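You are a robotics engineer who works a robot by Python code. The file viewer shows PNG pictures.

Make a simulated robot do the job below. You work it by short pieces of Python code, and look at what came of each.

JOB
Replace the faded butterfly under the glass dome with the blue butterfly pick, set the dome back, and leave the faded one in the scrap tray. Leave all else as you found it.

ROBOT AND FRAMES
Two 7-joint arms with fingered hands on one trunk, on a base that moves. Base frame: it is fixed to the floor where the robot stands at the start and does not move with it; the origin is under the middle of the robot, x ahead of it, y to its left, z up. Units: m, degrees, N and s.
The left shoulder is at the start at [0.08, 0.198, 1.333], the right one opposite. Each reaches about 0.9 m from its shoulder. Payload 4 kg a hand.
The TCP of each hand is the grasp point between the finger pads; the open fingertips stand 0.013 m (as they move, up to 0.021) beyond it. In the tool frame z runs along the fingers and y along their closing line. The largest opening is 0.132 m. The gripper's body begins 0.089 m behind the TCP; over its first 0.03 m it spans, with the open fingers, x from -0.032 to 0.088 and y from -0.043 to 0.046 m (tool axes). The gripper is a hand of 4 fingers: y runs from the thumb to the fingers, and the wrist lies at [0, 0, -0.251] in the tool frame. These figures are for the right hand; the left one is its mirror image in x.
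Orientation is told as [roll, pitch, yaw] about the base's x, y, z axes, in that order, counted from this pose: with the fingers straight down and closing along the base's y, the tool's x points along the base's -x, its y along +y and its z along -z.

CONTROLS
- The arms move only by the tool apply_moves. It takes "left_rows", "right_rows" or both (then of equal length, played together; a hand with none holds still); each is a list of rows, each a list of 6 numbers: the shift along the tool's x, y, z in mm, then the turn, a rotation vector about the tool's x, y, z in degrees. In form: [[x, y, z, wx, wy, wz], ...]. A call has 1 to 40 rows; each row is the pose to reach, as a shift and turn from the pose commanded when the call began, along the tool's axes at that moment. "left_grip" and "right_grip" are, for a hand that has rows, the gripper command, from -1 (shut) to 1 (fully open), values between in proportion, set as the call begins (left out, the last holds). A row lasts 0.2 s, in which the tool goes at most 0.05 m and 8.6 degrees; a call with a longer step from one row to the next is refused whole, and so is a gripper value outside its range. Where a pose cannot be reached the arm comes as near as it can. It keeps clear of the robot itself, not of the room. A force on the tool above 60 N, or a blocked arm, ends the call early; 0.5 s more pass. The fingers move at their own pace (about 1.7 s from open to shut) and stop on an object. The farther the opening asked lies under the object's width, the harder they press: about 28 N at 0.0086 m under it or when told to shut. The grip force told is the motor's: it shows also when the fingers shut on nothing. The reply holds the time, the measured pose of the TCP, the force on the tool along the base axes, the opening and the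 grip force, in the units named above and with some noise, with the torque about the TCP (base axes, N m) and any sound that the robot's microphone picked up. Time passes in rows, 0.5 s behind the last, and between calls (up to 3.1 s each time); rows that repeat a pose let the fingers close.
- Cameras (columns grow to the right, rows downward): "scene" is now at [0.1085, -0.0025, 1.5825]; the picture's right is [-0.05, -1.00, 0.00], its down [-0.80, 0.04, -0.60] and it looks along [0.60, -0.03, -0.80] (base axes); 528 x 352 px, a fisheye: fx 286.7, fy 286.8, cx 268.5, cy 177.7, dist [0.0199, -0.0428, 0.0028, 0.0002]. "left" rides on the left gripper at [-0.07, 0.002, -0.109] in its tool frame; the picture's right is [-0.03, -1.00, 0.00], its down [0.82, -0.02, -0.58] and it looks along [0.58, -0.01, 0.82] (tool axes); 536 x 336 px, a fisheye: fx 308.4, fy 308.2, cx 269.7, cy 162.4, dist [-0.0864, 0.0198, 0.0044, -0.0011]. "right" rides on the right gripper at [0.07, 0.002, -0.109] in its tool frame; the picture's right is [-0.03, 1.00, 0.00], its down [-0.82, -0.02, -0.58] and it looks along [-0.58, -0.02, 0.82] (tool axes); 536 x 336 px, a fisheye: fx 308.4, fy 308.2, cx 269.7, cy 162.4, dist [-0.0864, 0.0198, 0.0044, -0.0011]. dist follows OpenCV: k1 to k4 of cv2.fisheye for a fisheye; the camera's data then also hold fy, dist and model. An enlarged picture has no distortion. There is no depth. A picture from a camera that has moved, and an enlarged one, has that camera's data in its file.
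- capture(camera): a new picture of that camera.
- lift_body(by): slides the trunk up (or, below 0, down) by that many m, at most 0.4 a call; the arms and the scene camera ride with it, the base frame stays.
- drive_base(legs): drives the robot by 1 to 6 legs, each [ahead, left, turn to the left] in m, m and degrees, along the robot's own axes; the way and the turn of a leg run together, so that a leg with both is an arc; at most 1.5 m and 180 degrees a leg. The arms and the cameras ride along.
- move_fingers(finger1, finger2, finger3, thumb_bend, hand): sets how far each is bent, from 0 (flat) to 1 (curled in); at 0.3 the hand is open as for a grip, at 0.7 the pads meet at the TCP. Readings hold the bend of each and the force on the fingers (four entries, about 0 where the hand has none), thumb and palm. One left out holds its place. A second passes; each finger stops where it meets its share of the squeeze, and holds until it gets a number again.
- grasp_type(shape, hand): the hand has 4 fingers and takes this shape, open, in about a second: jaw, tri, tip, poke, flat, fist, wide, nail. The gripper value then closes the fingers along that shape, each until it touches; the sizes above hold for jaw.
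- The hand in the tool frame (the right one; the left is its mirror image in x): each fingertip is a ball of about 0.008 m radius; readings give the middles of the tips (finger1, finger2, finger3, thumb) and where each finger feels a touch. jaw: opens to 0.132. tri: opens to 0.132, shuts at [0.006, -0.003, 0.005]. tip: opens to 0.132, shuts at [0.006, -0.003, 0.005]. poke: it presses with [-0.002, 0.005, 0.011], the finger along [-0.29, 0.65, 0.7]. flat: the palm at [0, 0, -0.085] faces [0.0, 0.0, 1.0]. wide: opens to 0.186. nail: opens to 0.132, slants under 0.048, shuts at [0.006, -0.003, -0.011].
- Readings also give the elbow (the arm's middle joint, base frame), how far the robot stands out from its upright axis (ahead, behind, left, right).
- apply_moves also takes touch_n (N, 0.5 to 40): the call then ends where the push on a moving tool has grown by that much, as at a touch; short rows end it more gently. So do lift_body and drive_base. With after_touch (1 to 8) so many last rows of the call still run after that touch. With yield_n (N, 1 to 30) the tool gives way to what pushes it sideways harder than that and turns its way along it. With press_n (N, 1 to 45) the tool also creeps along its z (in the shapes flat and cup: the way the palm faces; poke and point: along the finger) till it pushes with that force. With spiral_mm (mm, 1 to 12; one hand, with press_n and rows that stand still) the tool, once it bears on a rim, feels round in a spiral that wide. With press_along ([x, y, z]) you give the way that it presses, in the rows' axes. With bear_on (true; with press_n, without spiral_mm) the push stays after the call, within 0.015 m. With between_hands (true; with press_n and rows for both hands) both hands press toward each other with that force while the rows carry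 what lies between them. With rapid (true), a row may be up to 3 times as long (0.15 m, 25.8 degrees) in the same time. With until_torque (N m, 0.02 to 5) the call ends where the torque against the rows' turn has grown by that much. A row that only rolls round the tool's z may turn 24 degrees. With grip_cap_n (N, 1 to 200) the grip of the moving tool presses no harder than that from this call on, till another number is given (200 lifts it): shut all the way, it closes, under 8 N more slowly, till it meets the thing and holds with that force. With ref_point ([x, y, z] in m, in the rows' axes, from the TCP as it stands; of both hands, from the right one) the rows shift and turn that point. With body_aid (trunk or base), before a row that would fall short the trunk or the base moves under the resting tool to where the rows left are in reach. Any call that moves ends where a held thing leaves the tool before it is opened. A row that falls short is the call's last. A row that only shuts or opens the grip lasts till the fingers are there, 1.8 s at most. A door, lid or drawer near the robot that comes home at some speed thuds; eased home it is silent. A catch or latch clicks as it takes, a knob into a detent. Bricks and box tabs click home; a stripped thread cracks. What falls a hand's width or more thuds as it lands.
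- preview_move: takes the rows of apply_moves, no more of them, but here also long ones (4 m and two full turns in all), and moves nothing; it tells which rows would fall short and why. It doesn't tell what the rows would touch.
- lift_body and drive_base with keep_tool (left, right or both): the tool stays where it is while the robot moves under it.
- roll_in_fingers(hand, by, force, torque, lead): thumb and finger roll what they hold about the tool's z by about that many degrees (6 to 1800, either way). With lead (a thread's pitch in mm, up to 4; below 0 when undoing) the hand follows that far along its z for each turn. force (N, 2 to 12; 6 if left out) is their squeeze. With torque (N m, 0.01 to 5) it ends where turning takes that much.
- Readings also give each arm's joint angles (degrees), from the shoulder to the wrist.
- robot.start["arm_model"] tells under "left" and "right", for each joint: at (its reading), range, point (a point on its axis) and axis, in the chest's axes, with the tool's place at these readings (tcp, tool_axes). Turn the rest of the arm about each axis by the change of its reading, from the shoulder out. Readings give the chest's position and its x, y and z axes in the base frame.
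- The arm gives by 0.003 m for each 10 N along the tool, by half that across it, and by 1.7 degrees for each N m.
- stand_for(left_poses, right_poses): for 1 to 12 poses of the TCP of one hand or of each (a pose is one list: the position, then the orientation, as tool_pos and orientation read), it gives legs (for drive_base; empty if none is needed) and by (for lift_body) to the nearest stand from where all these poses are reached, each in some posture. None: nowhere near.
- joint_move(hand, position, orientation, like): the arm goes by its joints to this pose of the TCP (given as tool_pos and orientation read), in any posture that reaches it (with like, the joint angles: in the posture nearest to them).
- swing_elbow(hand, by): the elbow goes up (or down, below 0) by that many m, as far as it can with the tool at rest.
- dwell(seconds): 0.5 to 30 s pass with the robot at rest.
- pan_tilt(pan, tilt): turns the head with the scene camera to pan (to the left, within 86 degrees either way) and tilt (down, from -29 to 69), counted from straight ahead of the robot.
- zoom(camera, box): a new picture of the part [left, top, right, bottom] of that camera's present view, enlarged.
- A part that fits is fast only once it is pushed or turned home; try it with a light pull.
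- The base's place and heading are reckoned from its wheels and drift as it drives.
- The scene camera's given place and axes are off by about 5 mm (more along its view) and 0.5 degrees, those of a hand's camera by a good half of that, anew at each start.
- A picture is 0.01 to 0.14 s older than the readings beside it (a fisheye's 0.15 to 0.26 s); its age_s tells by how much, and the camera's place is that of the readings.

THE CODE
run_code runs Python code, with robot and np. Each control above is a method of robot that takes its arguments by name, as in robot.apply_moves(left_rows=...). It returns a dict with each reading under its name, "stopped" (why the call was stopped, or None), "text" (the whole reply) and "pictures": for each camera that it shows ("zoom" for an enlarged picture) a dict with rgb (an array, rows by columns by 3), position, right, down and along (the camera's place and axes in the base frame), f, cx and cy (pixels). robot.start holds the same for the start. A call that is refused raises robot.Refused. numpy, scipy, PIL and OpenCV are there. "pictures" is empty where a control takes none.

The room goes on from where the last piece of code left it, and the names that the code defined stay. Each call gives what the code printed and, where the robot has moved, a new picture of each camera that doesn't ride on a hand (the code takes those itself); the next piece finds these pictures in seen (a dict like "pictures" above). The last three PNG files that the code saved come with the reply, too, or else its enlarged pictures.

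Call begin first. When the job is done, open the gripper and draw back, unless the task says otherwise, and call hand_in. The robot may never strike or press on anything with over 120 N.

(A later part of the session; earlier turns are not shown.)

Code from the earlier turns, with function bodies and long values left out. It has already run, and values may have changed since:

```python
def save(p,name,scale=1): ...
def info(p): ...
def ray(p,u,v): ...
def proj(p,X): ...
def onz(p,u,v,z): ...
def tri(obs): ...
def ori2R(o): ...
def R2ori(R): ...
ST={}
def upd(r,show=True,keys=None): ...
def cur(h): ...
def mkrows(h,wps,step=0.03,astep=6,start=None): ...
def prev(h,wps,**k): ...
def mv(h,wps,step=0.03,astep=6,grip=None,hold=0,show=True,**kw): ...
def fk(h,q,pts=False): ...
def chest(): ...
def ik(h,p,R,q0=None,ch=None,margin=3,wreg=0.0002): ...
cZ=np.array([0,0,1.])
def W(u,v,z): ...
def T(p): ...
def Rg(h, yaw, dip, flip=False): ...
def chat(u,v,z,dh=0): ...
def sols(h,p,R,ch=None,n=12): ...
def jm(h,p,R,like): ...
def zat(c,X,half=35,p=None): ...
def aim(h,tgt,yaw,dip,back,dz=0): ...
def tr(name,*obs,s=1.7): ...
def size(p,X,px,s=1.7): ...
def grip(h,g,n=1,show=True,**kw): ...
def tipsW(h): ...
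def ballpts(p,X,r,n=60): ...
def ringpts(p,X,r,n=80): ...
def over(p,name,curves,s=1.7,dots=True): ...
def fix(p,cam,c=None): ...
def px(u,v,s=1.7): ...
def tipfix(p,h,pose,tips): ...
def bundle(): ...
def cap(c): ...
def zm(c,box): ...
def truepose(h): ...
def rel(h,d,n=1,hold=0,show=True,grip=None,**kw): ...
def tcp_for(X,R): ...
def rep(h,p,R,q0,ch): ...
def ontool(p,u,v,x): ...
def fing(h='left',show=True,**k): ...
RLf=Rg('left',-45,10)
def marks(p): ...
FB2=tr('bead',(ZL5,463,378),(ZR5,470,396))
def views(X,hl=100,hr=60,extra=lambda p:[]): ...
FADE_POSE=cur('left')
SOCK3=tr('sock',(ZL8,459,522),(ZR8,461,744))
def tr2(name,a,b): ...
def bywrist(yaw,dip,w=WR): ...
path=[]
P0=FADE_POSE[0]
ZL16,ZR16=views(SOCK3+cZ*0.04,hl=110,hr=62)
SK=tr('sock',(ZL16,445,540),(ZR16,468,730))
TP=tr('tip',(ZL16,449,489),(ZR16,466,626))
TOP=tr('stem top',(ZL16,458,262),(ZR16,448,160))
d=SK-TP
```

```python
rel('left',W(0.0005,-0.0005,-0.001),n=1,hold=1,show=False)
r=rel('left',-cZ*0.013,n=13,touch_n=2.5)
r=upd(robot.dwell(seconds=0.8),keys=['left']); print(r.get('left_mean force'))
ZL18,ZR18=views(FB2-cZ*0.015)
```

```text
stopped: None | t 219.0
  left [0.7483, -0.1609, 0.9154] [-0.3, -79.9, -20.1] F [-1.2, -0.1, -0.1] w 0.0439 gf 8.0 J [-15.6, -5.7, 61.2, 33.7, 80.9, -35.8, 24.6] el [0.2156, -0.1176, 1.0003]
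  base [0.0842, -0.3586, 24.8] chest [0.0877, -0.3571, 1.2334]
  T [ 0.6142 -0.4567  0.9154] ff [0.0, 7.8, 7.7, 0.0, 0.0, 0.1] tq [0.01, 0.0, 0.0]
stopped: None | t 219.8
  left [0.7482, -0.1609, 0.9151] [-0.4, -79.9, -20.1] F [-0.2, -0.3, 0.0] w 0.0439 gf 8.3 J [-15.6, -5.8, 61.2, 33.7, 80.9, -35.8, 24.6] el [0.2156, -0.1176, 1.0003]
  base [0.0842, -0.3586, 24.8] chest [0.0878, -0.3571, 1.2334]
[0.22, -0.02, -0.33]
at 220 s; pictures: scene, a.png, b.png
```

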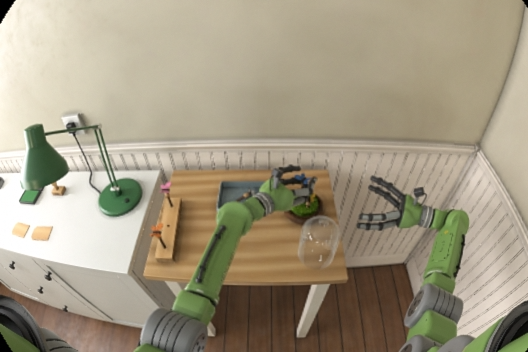

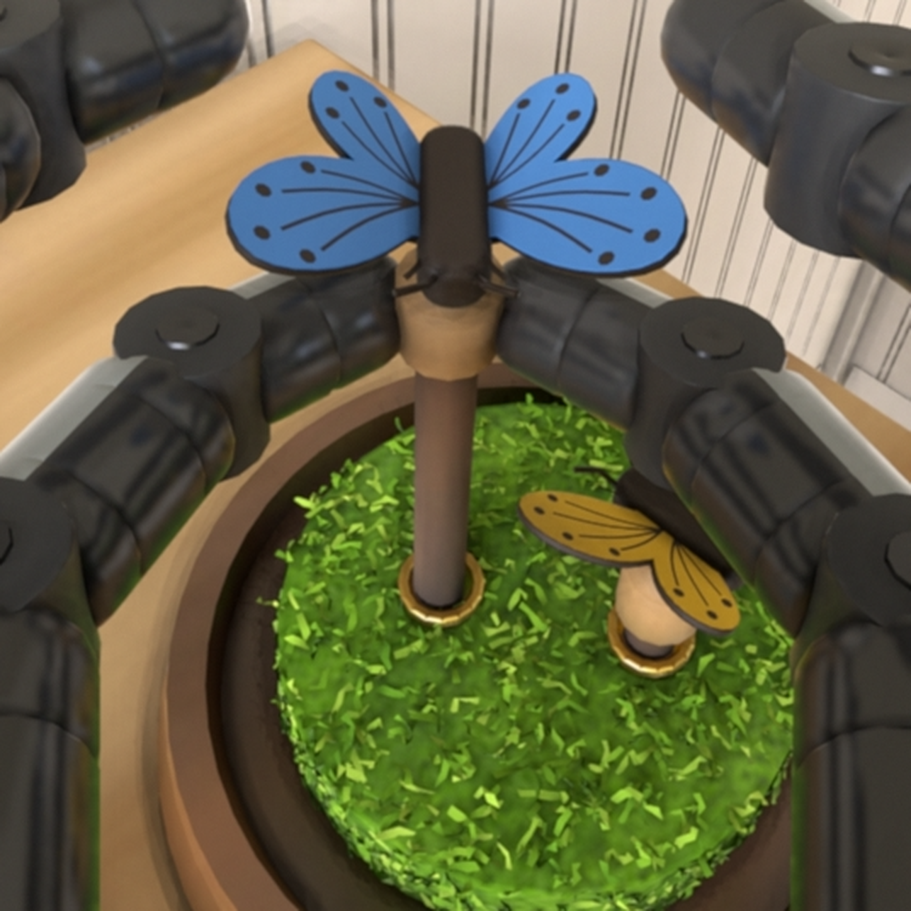

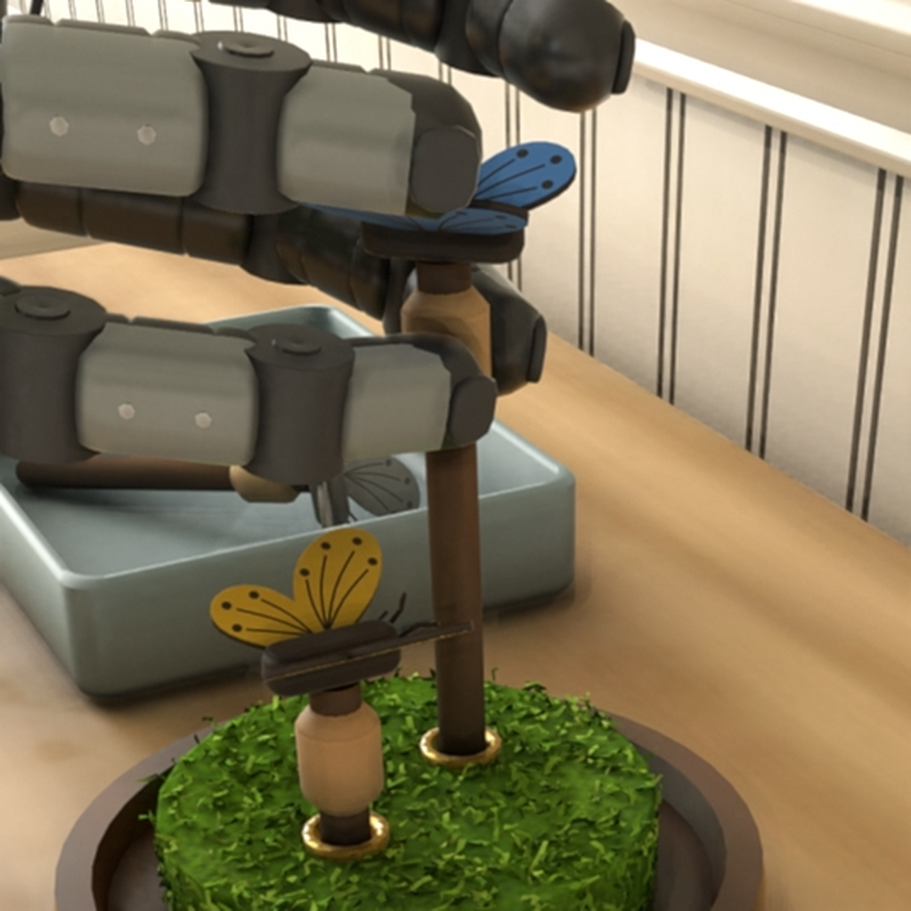

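```python
r=rel('left',W(0.0006,-0.0005,-0.004),n=5,touch_n=5)
r=rel('left',-cZ*0.008,n=16,touch_n=6)
r=upd(robot.dwell(seconds=0.8),keys=['left']); print(r.get('left_mean force'),r['left_finger forces'],r.get('left_touch'))
ZL19,ZR19=views(FB2-cZ*0.015)
```

```text
stopped: None | t 221.1
  left [0.7495, -0.1606, 0.9104] [-0.6, -79.9, -20.0] F [0.2, -0.4, -0.7] w 0.0439 gf 8.0 J [-15.7, -5.3, 60.2, 33.8, 81.5, -35.5, 23.8] el [0.2122, -0.1202, 0.9986]
  base [0.0842, -0.3586, 24.8] chest [0.0878, -0.3571, 1.2334]
  T [ 0.6154 -0.457   0.9104] ff [0.0, 7.7, 7.7, 0.0, 0.0, 0.1] tq [0.0, 0.02, -0.03]
stopped: stopped in row 16 (left hand): the force on the tool changed by as much as was asked; the commanded pose now lies on the row's line, as far along as the tool got | t 225.0
  left [0.7496, -0.1613, 0.9085] [-0.4, -79.9, -20.2] F [-0.7, -0.4, 1.3] w 0.0439 gf 8.3 J [-15.6, -4.9, 59.2, 34.0, 82.1, -35.4, 23.0] el [0.2185, -0.1211, 0.9991]
  base [0.0842, -0.3586, 24.8] chest [0.0873, -0.3573, 1.2333]
   heard snap
  T [ 0.6152 -0.4576  0.9085] ff [0.0, 8.7, 8.8, 0.0, 0.0, 0.0] tq [-0.01, -0.01, 0.02]
stopped: None | t 225.8
  left [0.7496, -0.1613, 0.9085] [-0.4, -79.9, -20.2] F [-0.3, -0.1, 1.9] w 0.0439 gf 8.7 J [-15.6, -4.8, 59.1, 34.1, 82.1, -35.4, 23.0] el [0.2152, -0.1216, 0.9976]
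  base [0.0842, -0.3586, 24.8] chest [0.0873, -0.3572, 1.2334]
[-0.33, 0.0, 2.34] [0.0, 8.6, 8.8, 0.0, 0.0, 0.1] [None, [0.0193, 0.0061, 0.0041], [0.0192, -0.0068, 0.003], None]
at 226 s; pictures: scene, a.png, b.png
```

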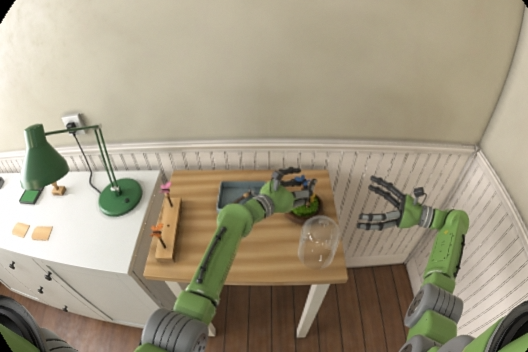

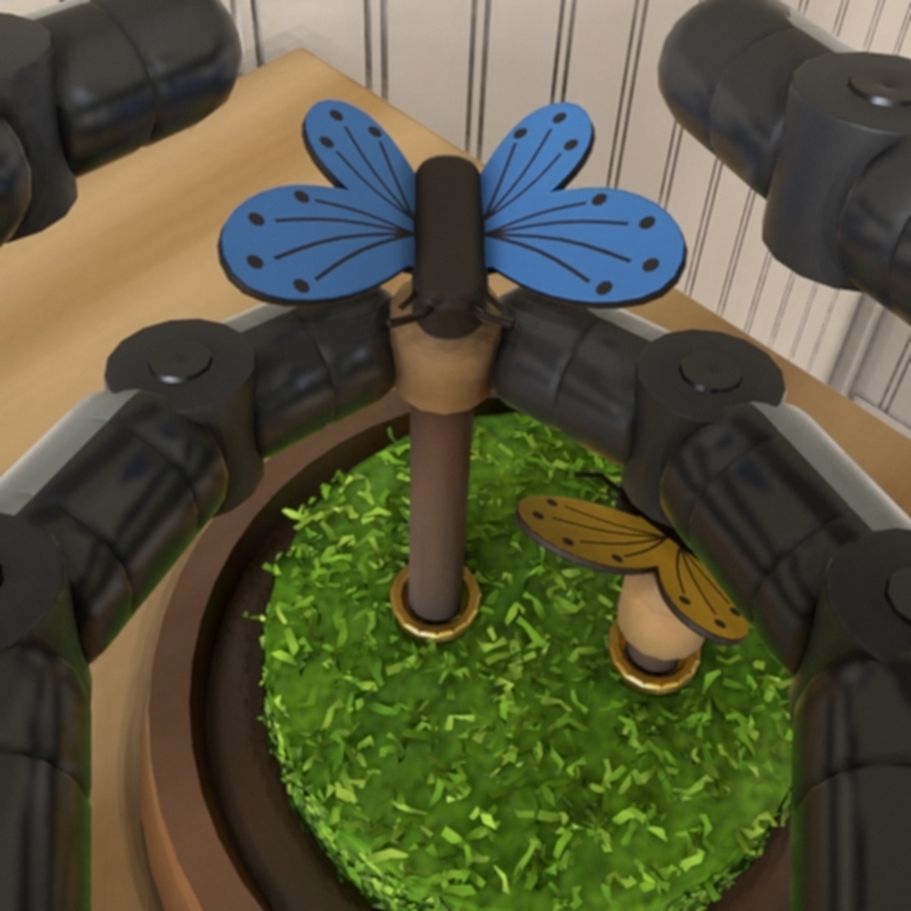

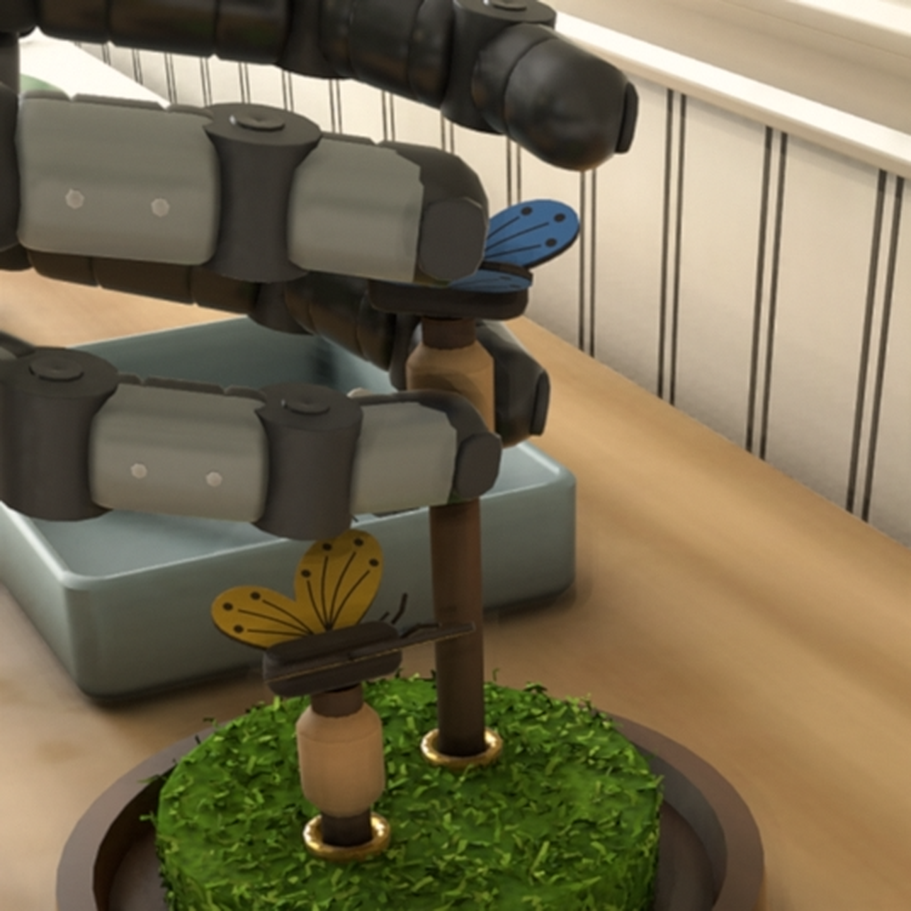

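```python
rel('left',cZ*0.0007,hold=1,show=False)
r=fing(finger2=0.58,finger3=0.58,finger1=0.48,thumb_bend=0.48); print([l for l in r['text'].split('\n') if 'heard' in l])
rel('left',cZ*0.002,hold=1,show=False)
r=rel('left',-RLf[:,2]*0.07,n=14,hold=1)
ZL20,ZR20=views(FB2-cZ*0.015)
```

```text
fing None [0.48, 0.57, 0.57, 0.48] [0.0, 0.0, 0.1, 0.1, 0.1, 0.1] [[-0.0184, 0.0449, 0.005], [0.0178, 0.0298, 0.0056], [0.0187, -0.0289, 0.0053], [-0.0177, -0.0441, 0.0048]] None F [0.0, 0.0, 0.6]
[]
stopped: None | t 231.1
  left [0.6858, -0.1371, 0.9233] [-0.4, -79.9, -20.2] F [-0.1, -0.4, 0.6] w 0.0737 gf 0.1 J [-10.6, -23.0, 70.6, 44.5, 81.2, -42.4, 28.3] el [0.1526, -0.1226, 0.9918]
  base [0.0842, -0.3586, 24.8] chest [0.0874, -0.357, 1.2334]
  T [ 0.5672 -0.4092  0.9233] ff [0.0, 0.0, 0.1, 0.1, 0.0, 0.0] tq [0.02, 0.02, -0.02]
at 231 s; pictures: scene, a.png, b.png
```

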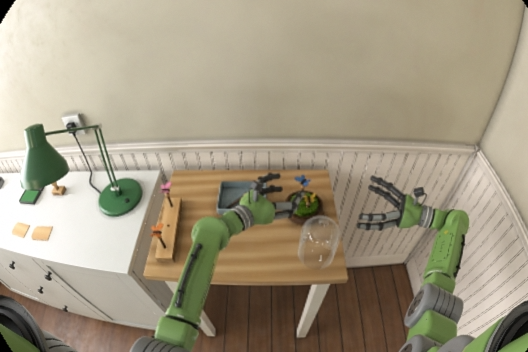

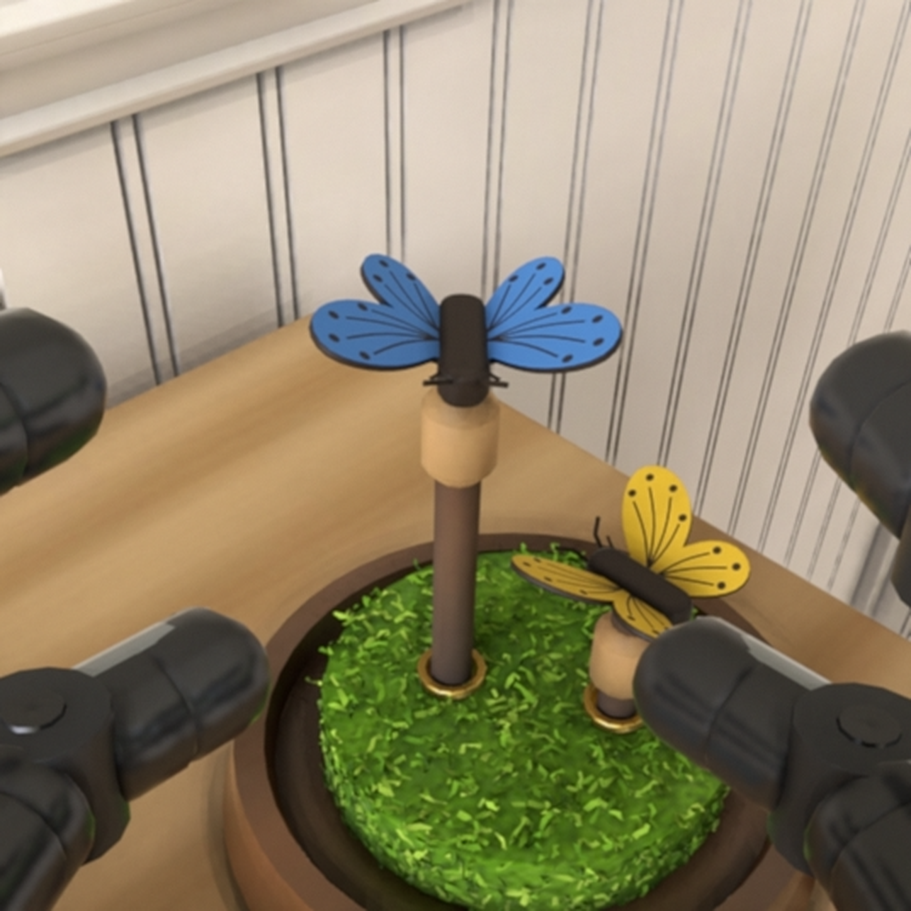

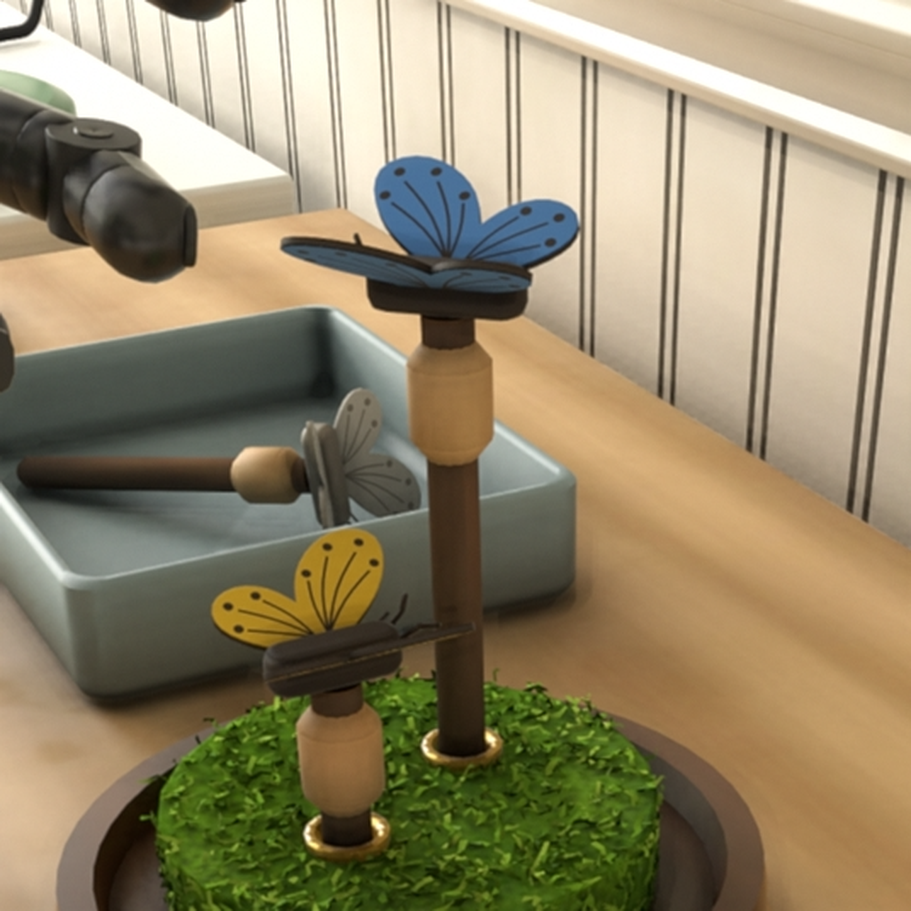

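```python
r=robot.grasp_type(shape='jaw',hand='left');upd(r,False)
obsL=aim('left',W(0.601,-0.466,0.90),-45,8,0.21)
r=prev('left',[obsL])
if 'every row' in r['text']: mv('left',[obsL],step=0.015,astep=3)
RD2=Rg('right',58,6)
DP=W(0.444,-0.490,0.8595)
p,Rc=cur('right')
wr=[(p-Rc[:,2]*0.05,RD2),(DP-RD2[:,2]*0.125+cZ*0.03,RD2),(DP-RD2[:,2]*0.10,RD2)]
BC=W(0.601,-0.466,0.8735)
r=prev('right',wr+[(DP,RD2),(DP+cZ*0.17,RD2),(BC+cZ*0.155,RD2),(BC,RD2),(BC-RD2[:,2]*0.1,RD2)],step=0.049,astep=8)
```

```text
every row is in reach
left fingertips at the last pose, as now bent (base frame): [[0.579, -0.037, 0.944], [0.573, -0.035, 0.908], [0.522, -0.171, 0.908], [0.527, -0.172, 0.944]]
stopped: None | t 234.7
  left [0.5453, -0.1, 0.9257] [-0.2, -82.3, -20.5] F [-0.2, -0.3, 0.2] w 0.1319 gf 0.1 J [4.5, -52.0, 74.5, 69.1, 94.6, -59.2, 24.2] el [0.0441, -0.162, 0.9888]
  base [0.0842, -0.3586, 24.8] chest [0.0868, -0.3575, 1.2337]
every row is in reach
right fingertips at the last pose, as now bent (base frame): [[0.801, -0.276, 0.902], [0.801, -0.28, 0.866], [0.654, -0.26, 0.866], [0.655, -0.255, 0.902]]
at 235 s; pictures: scene
```

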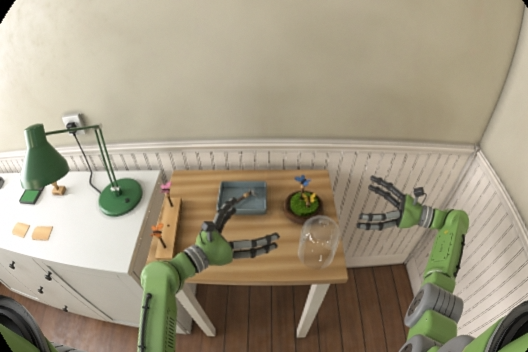

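```python
print(rep('right',wr[1][0],RD2,ST['right_joint angles'],chest()))
mv('right',wr,step=0.012,astep=3,hold=2)
def domecurves(p,c,zb): return [ringpts(p,W(c[0],c[1],zb+z),0.049,50) for z in (0,0.05,0.085)]+[ballpts(p,W(c[0],c[1],zb+0.153),0.0115,16)]
R20=cap('right');over(R20,'a.png',domecurves(R20,T(DP),0.7995),s=2)
ZS20=zat('scene',DP,50);over(ZS20,'b.png',domecurves(ZS20,T(DP),0.7995))
L20=cap('left');over(L20,'c.png',domecurves(L20,T(DP),0.7995),s=2)
```

```text
[  47  -19   38   78  134 -133   54] err 0.0 0.0 elbow [ 0.0336 -0.5849  0.9272] low 1.07
stopped: None | t 239.9
  right [0.5941, -0.3615, 0.8715] [-0.4, 84.0, -98.0] F [-0.3, 0.2, 0.2] w 0.132 gf 0.1 J [42.8, -21.3, 42.1, 69.4, 127.8, -125.0, 42.9] el [0.2697, -0.5087, 0.9335]
  base [0.0842, -0.3586, 24.8] chest [0.0849, -0.3573, 1.2334]
at 240 s; pictures: scene, a.png, b.png, c.png
```

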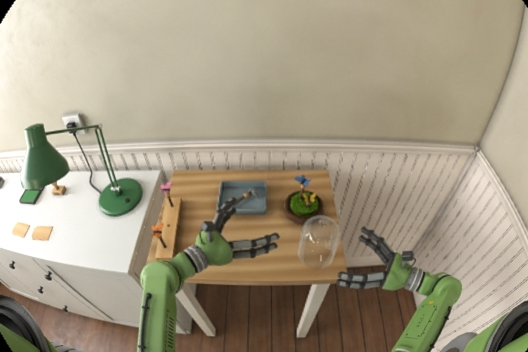

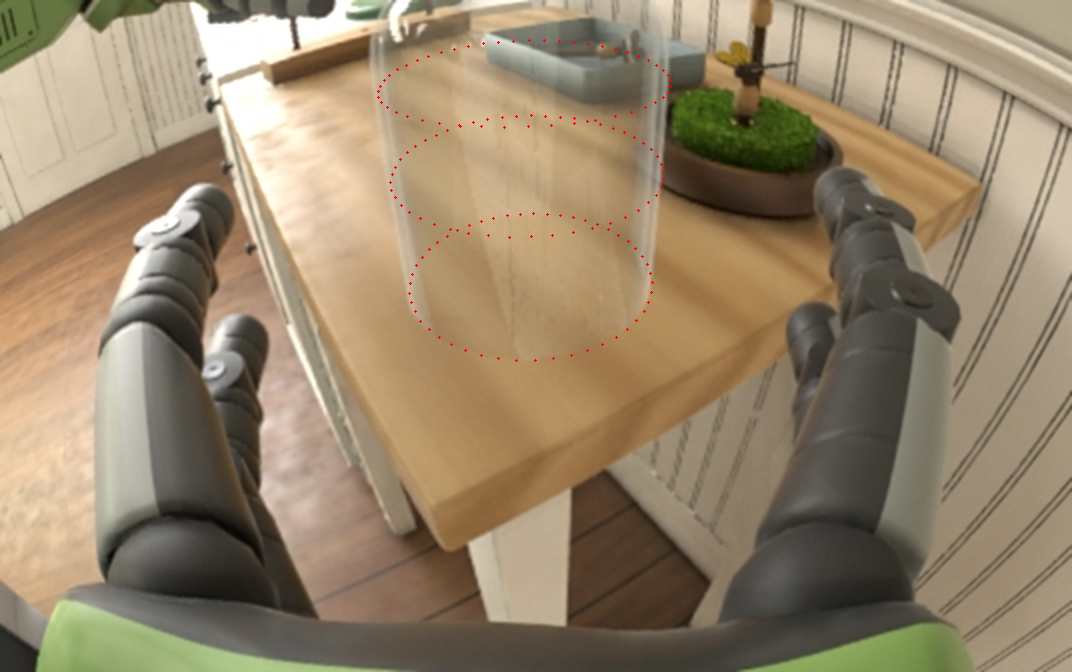

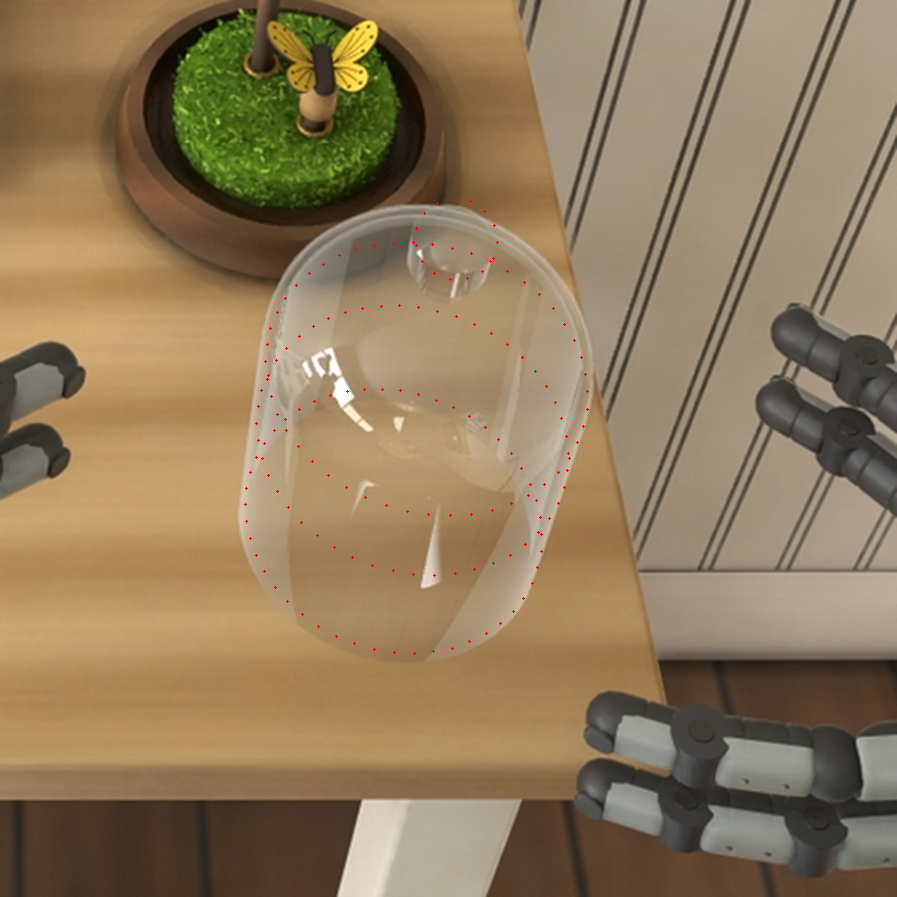

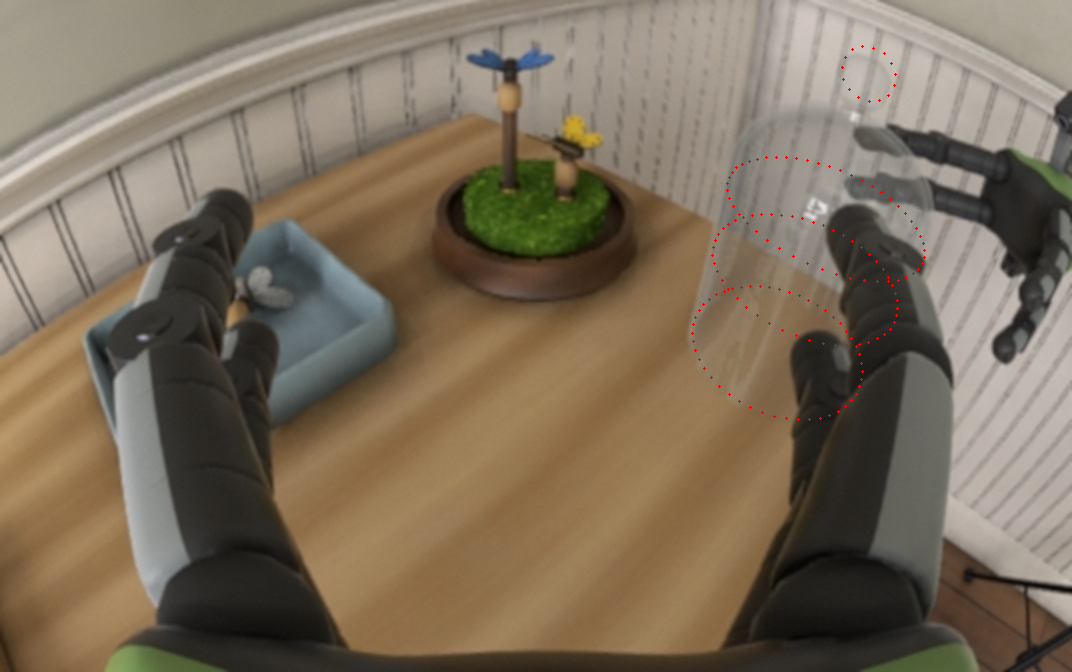

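```python
DP=W(0.4428,-0.4892,0.860)
G2=DP-RD2[:,2]*0.002
mv('right',[(G2,RD2)],step=0.01,touch_n=4)
print(T(cur('right')[0]),T(G2))
e=G2-cur('right')[0]
if np.linalg.norm(e)>0.0015: rel('right',e*0.7,hold=1)
r=grip('right',-1,n=8,grip_cap_n=15);print(r.get('right_mean force'),r.get('right_touch'))
DOME_G2=cur('right')
R21=cap('right');save(R21,'a.png',2)
```

```text
stopped: None | t 244.3
  right [0.6063, -0.2626, 0.8586] [-0.6, 83.9, -98.2] F [0.6, 0.5, -0.2] w 0.132 gf 0.1 J [25.8, -20.5, 38.8, 70.6, 115.1, -100.3, 30.5] el [0.2682, -0.5034, 0.927]
  base [0.0842, -0.3586, 24.8] chest [0.0849, -0.357, 1.2334]
[ 0.4428 -0.4904  0.8586] [ 0.4417 -0.4909  0.8602]
stopped: None | t 244.9
  right [0.6063, -0.2628, 0.8588] [-0.6, 83.9, -98.3] F [0.2, 1.1, -0.7] w 0.132 gf 0.0 J [25.8, -20.5, 38.8, 70.6, 115.1, -100.4, 30.5] el [0.2682, -0.5034, 0.927]
  base [0.0842, -0.3586, 24.8] chest [0.0849, -0.357, 1.2334]
  T [ 0.4427 -0.4906  0.8588] ff [0.0, 0.0, 0.0, 0.0, 0.1, 0.0] tq [0.01, 0.02, -0.01]
stopped: None | t 248.3
  right [0.6044, -0.263, 0.8609] [-0.6, 84.0, -98.3] F [0.4, 0.7, -0.5] w 0.093 gf 15.0 J [25.9, -20.5, 38.8, 70.6, 115.1, -100.4, 30.6] el [0.2682, -0.5034, 0.927]
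  base [0.0842, -0.3586, 24.8] chest [0.0848, -0.357, 1.2334]
  tips [[0.0179, 0.0554, 0.0063], [-0.0177, 0.0538, 0.0047], [-0.0172, -0.054, 0.0072], [0.0182, -0.0534, 0.0057]] bend [0.42, 0.42, 0.42, 0.42] ff [13.3, 13.3, 13.7, 0.0, 12.7, 0.1]
[0.13, 0.13, 0.05] [[0.0177, 0.0489, 0.0068], [-0.0177, 0.0482, 0.0054], [-0.0187, -0.0496, 0.0052], [0.0181, -0.0492, 0.0023]]
at 248 s; pictures: scene, a.png
```

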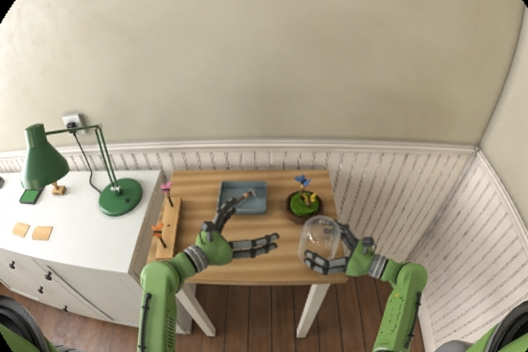

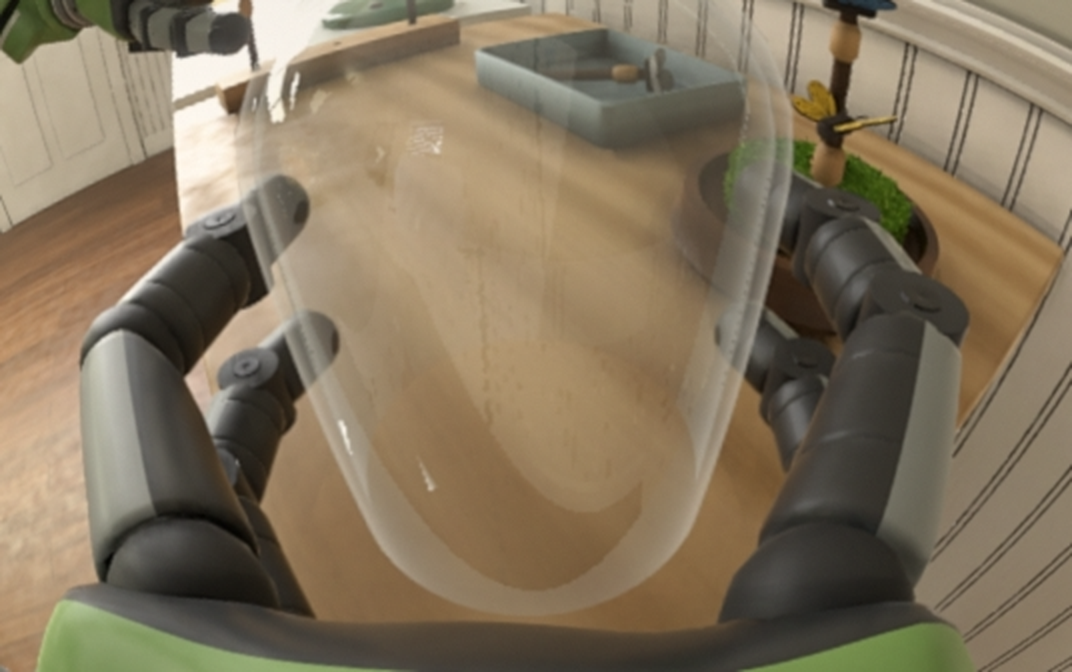

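```python
rel('right',cZ*0.02,n=5)
r=rel('right',cZ*0.135,n=12,hold=3);print(r.get('right_mean force'))
off=DP-DOME_G2[0]; off[2]=0; print('dome axis from TCP',T(off))
BC=W(0.6005,-0.4663,0)
P=cur('right')[0]; tgt=BC-off; tgt[2]=P[2]
r=prev('right',[(tgt,DOME_G2[1])])
mv('right',[(tgt,DOME_G2[1])],step=0.01,hold=3)
def rimz(): return cur('right')[0][2]-DOME_G2[0][2]+0.7995
def cv(p):
    c=cur('right')[0]+off; z=rimz()
    return [ringpts(p,[c[0],c[1],z+dz],0.05,60) for dz in (0,0.08)]+[ringpts(p,[BC[0],BC[1],0.822],0.0535,60)]
print(T(cur('right')[0]+off),rimz())
ZL21=zat('left',BC+cZ*0.89,105);over(ZL21,'a.png',cv(ZL21))
ZS21=zat('scene',BC+cZ*0.92,45);over(ZS21,'b.png',cv(ZS21))
R22=cap('right');over(R22,'c.png',cv(R22),s=2)
```

```text
stopped: None | t 249.7
  right [0.6052, -0.2626, 0.8791] [-0.6, 83.9, -98.2] F [-0.4, -0.2, -1.5] w 0.093 gf 15.1 J [26.0, -22.1, 41.1, 73.2, 115.0, -101.0, 34.2] el [0.2642, -0.5032, 0.9322]
  base [0.0842, -0.3586, 24.8] chest [0.085, -0.3569, 1.2334]
  T [ 0.4418 -0.4899  0.8791] ff [13.4, 13.2, 13.8, 0.0, 12.8, 0.0] tq [-0.01, 0.0, 0.01]
stopped: None | t 252.8
  right [0.6059, -0.2604, 1.0137] [-0.6, 83.9, -98.2] F [-0.2, -0.2, -2.7] w 0.0929 gf 14.9 J [25.8, -26.4, 54.9, 85.0, 114.7, -104.5, 57.0] el [0.2768, -0.5028, 0.954]
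  base [0.0842, -0.3586, 24.8] chest [0.0851, -0.357, 1.2334]
  T [ 0.4434 -0.4882  1.0137] ff [13.3, 13.3, 13.9, 0.0, 12.6, 0.0] tq [0.05, 0.0, 0.01]
[-0.35, -0.18, -2.2]
dome axis from TCP [0.0019 0.0008 0.    ]
every row is in reach
right fingertips at the last pose, as now bent (base frame): [[0.792, -0.178, 1.033], [0.791, -0.183, 0.998], [0.684, -0.168, 0.997], [0.684, -0.164, 1.033]]
stopped: None | t 257.1
  right [0.7382, -0.1788, 1.0153] [-0.7, 83.9, -98.3] F [0.1, 0.3, -2.2] w 0.0929 gf 15.2 J [15.4, 5.6, 44.0, 57.9, 105.6, -90.3, 46.5] el [0.4027, -0.4731, 0.9841]
  base [0.0842, -0.3586, 24.8] chest [0.0869, -0.3564, 1.2328]
[ 0.5995 -0.4681  1.0153] 0.9539000000000001
at 257 s; pictures: scene, a.png, b.png, c.png
```

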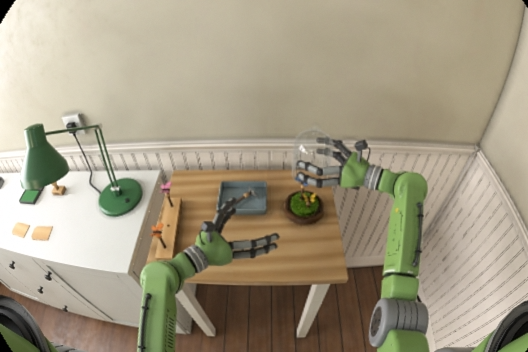

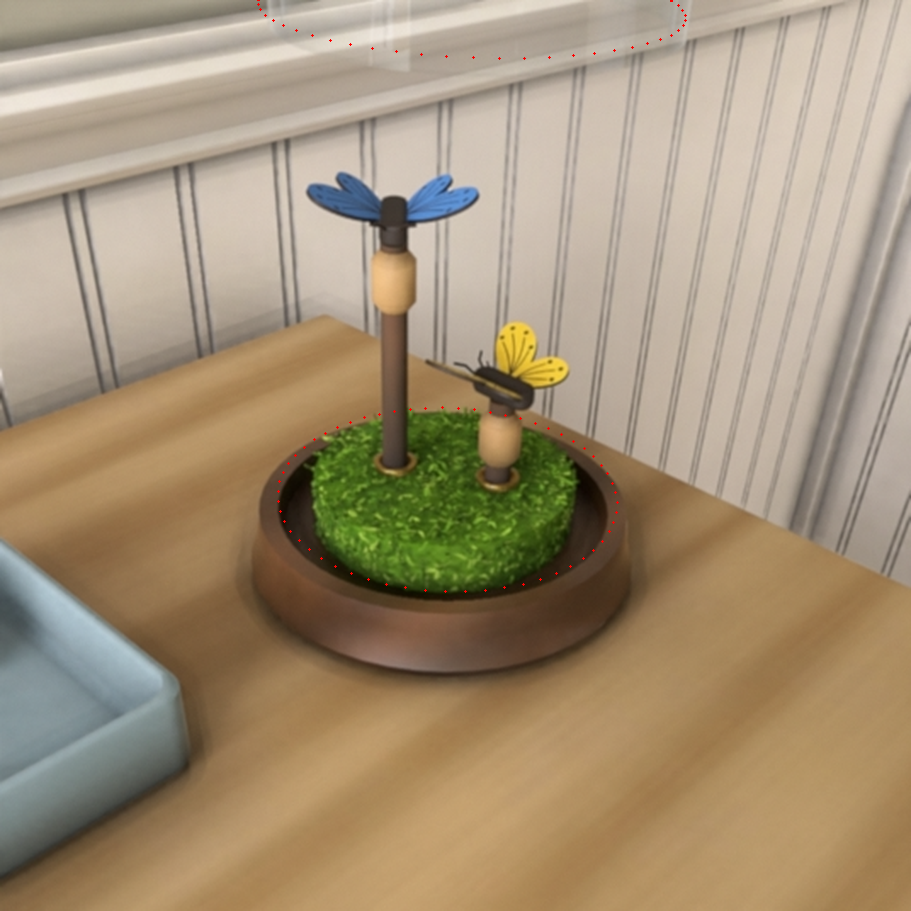

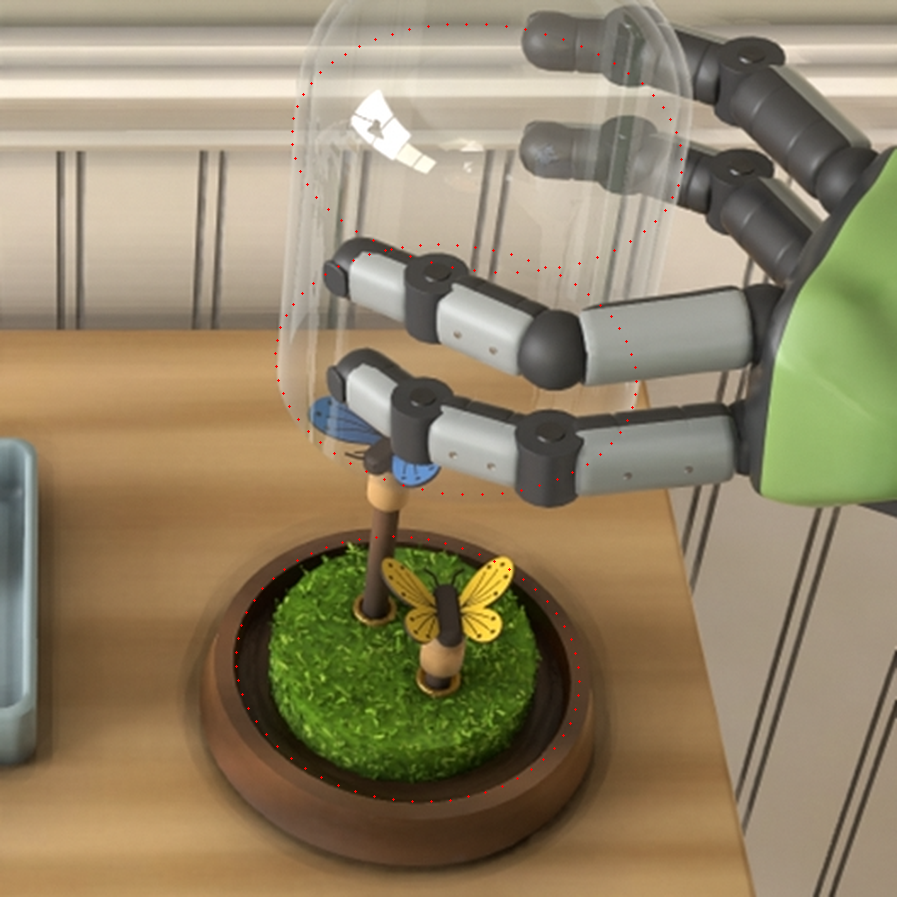

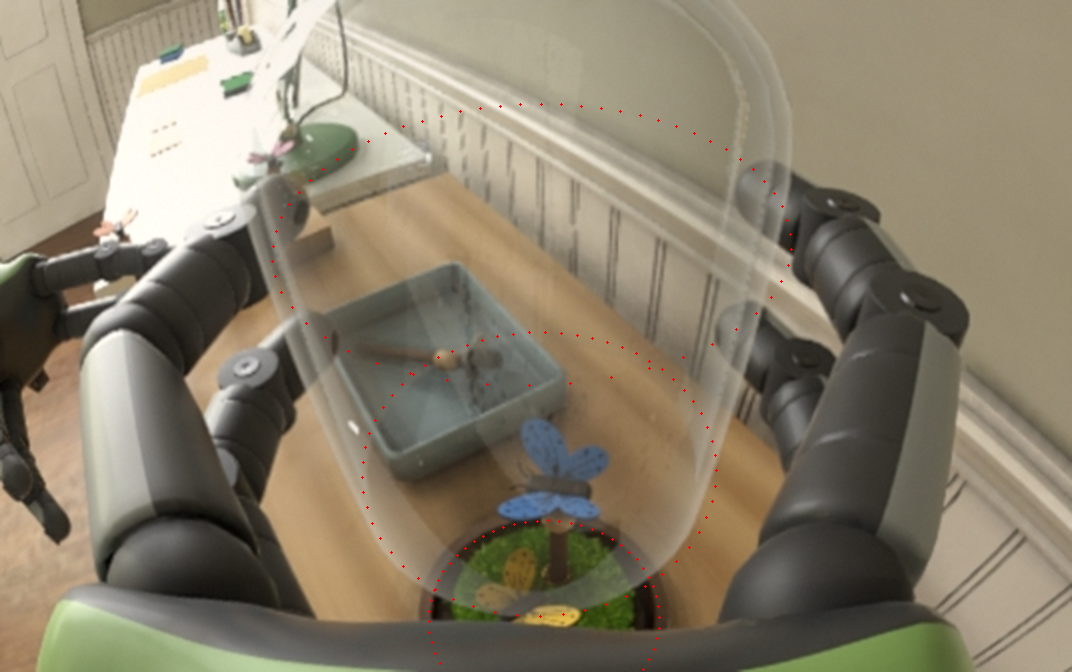

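```python
rel('right',W(0.0033,0.004,0),n=2,hold=1)
r=rel('right',cZ*(0.842-rimz()),n=28,touch_n=2.5)
print(T(cur('right')[0]+off),rimz())
ZL22=zat('left',BC+cZ*0.85,75);save(ZL22,'a.png',1.7)
ZS22=zat('scene',BC+cZ*0.85,32);save(ZS22,'b.png',1.7)
ZR22=zat('right',BC+cZ*0.83,130);save(ZR22,'c.png',1.7)
```

```text
stopped: None | t 257.8
  right [0.7387, -0.1733, 1.0152] [-0.8, 84.0, -98.5] F [-0.1, 0.5, -1.9] w 0.0929 gf 14.6 J [14.8, 6.0, 43.8, 57.7, 105.2, -89.6, 46.3] el [0.4034, -0.4743, 0.9856]
  base [0.0842, -0.3586, 24.8] chest [0.0869, -0.3563, 1.2328]
  T [ 0.6003 -0.464   1.0152] ff [13.1, 13.1, 13.9, 0.0, 12.3, 0.1] tq [0.03, 0.01, 0.03]
stopped: None | t 263.9
  right [0.7375, -0.1746, 0.9037] [-0.9, 84.0, -98.7] F [0.5, 0.4, -2.1] w 0.0928 gf 15.1 J [14.7, 9.5, 31.5, 49.4, 108.7, -86.2, 27.4] el [0.4042, -0.4749, 0.9632]
  base [0.0842, -0.3586, 24.8] chest [0.0869, -0.3564, 1.2328]
  T [ 0.5987 -0.4647  0.9037] ff [13.1, 13.1, 13.9, 0.1, 12.2, 0.0] tq [0.0, -0.02, 0.01]
[ 0.6006 -0.464   0.9037] 0.8422999999999999
at 264 s; pictures: scene, a.png, b.png, c.png
```

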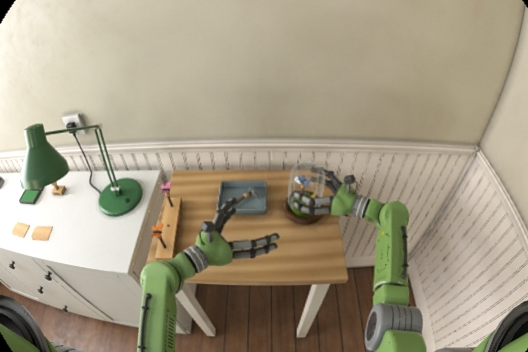

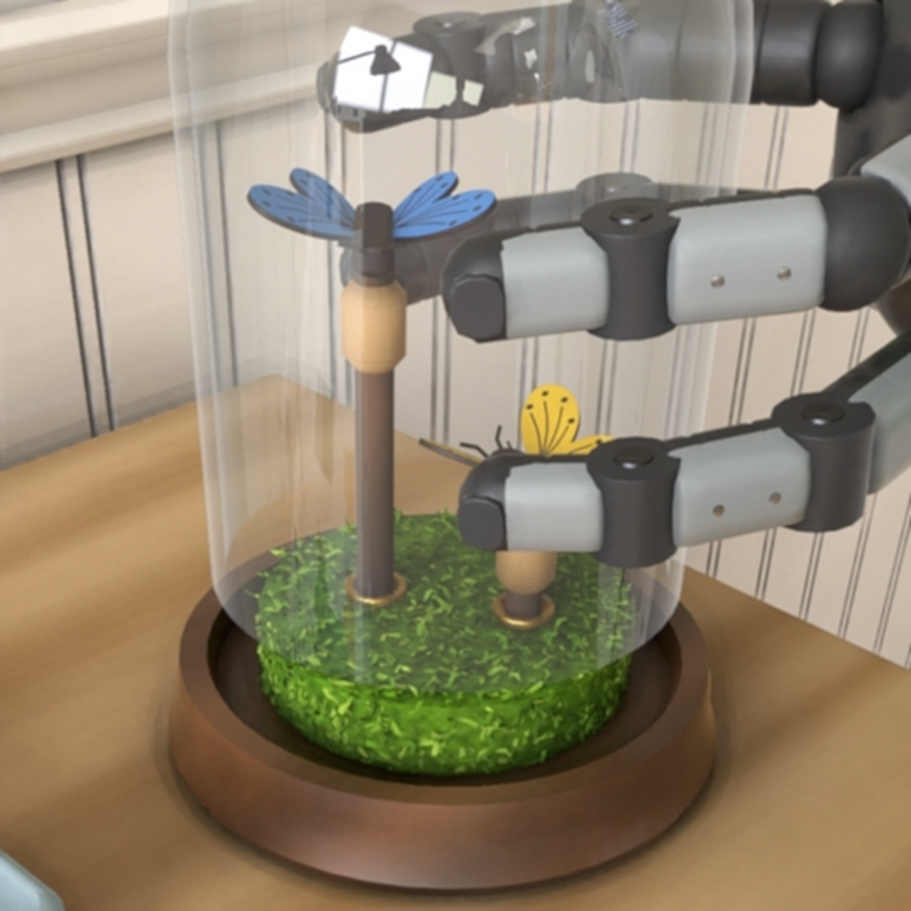

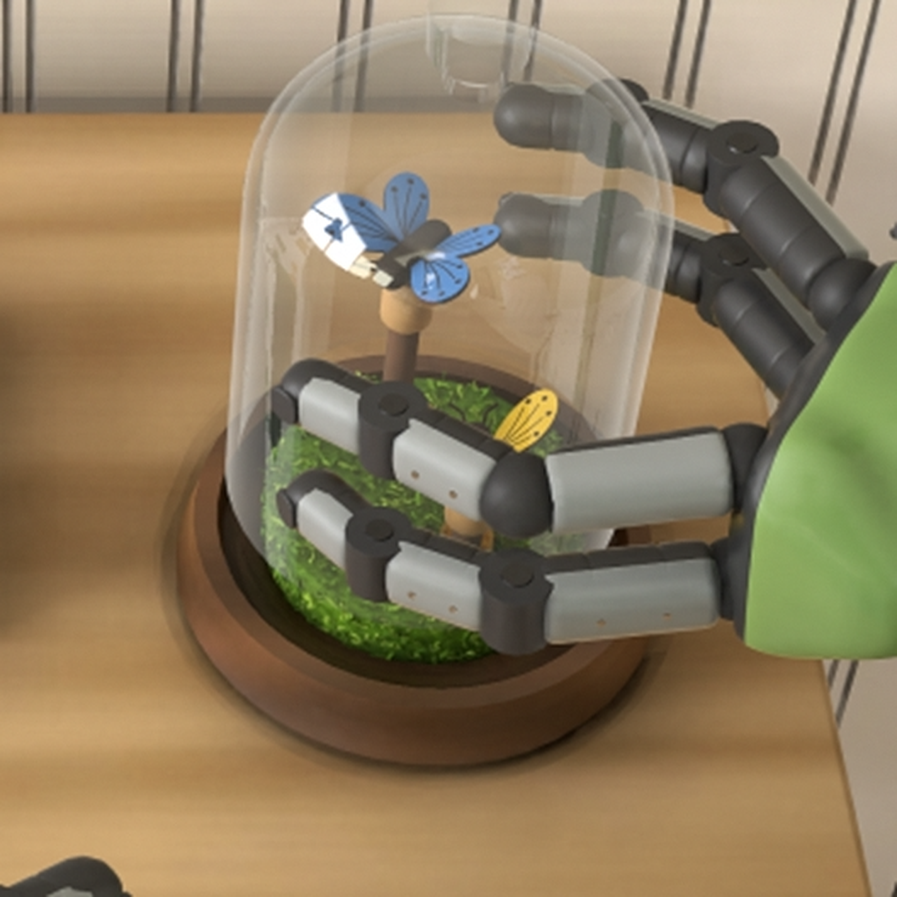

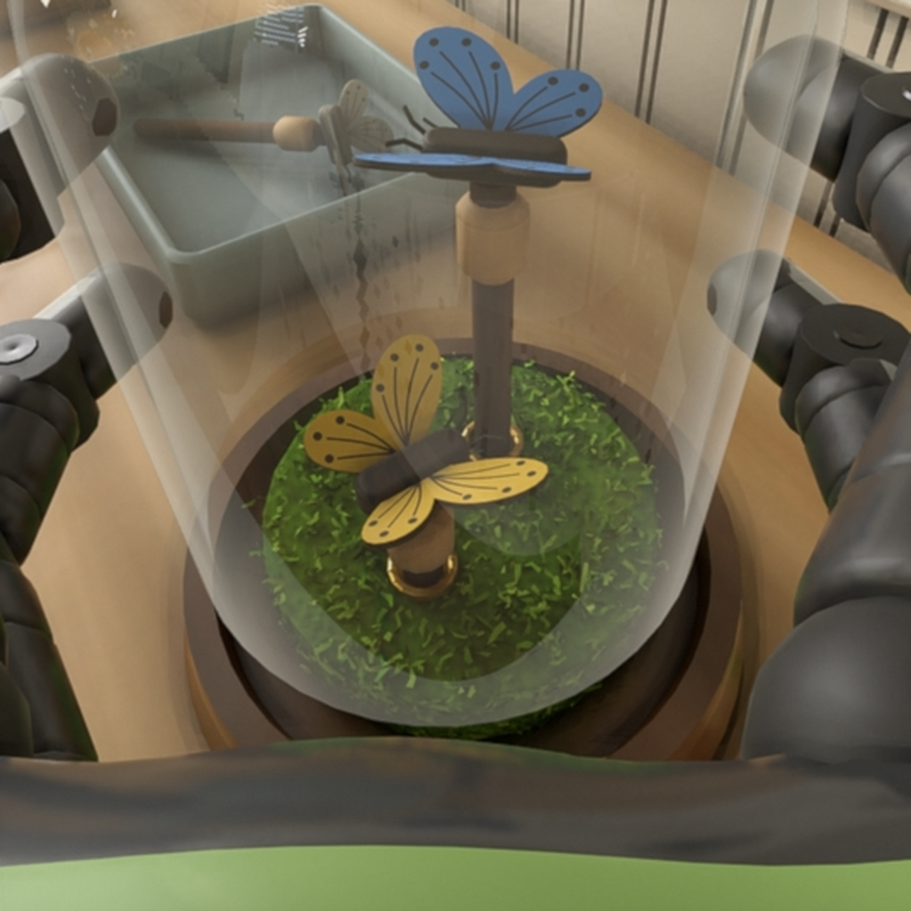

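```python
rel('right',W(0.0016,-0.0012,-0.008),n=4,hold=1,touch_n=2.5)
r=rel('right',-cZ*0.027,n=27,touch_n=3)
print(T(cur('right')[0]+off),rimz())
r=upd(robot.dwell(seconds=1),keys=['right']);print(r.get('right_mean force'))
ZL23=zat('left',BC+cZ*0.85,75);save(ZL23,'a.png',1.7)
ZS23=zat('scene',BC+cZ*0.85,32);save(ZS23,'b.png',1.7)
R23=cap('right');save(R23,'c.png',2)
```

```text
stopped: None | t 265.2
  right [0.7402, -0.1745, 0.897] [-0.6, 84.0, -98.3] F [-0.6, -0.1, -1.9] w 0.0928 gf 15.6 J [14.8, 10.7, 30.2, 48.1, 109.1, -86.1, 25.8] el [0.4053, -0.476, 0.9641]
  base [0.0842, -0.3586, 24.8] chest [0.087, -0.3564, 1.2328]
  T [ 0.6012 -0.4657  0.897 ] ff [13.2, 13.2, 13.9, 0.1, 12.3, 0.1] tq [-0.01, -0.02, 0.0]
stopped: stopped in row 24 (right hand): the force on the tool changed by as much as was asked; the commanded pose now lies on the row's line, as far along as the tool got | t 270.4
  right [0.7398, -0.175, 0.8766] [-0.7, 84.1, -98.5] F [1.3, -0.9, 0.1] w 0.0928 gf 15.1 J [14.9, 12.7, 27.2, 45.4, 110.2, -85.7, 21.8] el [0.4114, -0.4752, 0.9635]
  base [0.0842, -0.3586, 24.8] chest [0.0866, -0.3566, 1.2328]
  T [ 0.6006 -0.466   0.8766] ff [13.3, 13.5, 14.0, 0.0, 12.3, 0.0] tq [0.04, -0.01, -0.04]
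[ 0.6025 -0.4653  0.8766] 0.8152
stopped: None | t 271.4
  right [0.7398, -0.175, 0.8766] [-0.8, 84.1, -98.4] F [0.1, -0.4, -0.4] w 0.0928 gf 15.4 J [14.9, 12.7, 27.2, 45.5, 110.2, -85.7, 21.8] el [0.4114, -0.4752, 0.9635]
  base [0.0842, -0.3586, 24.8] chest [0.0867, -0.3567, 1.2328]
[0.6, -0.78, 0.0]
at 271 s; pictures: scene, a.png, b.png, c.png
```

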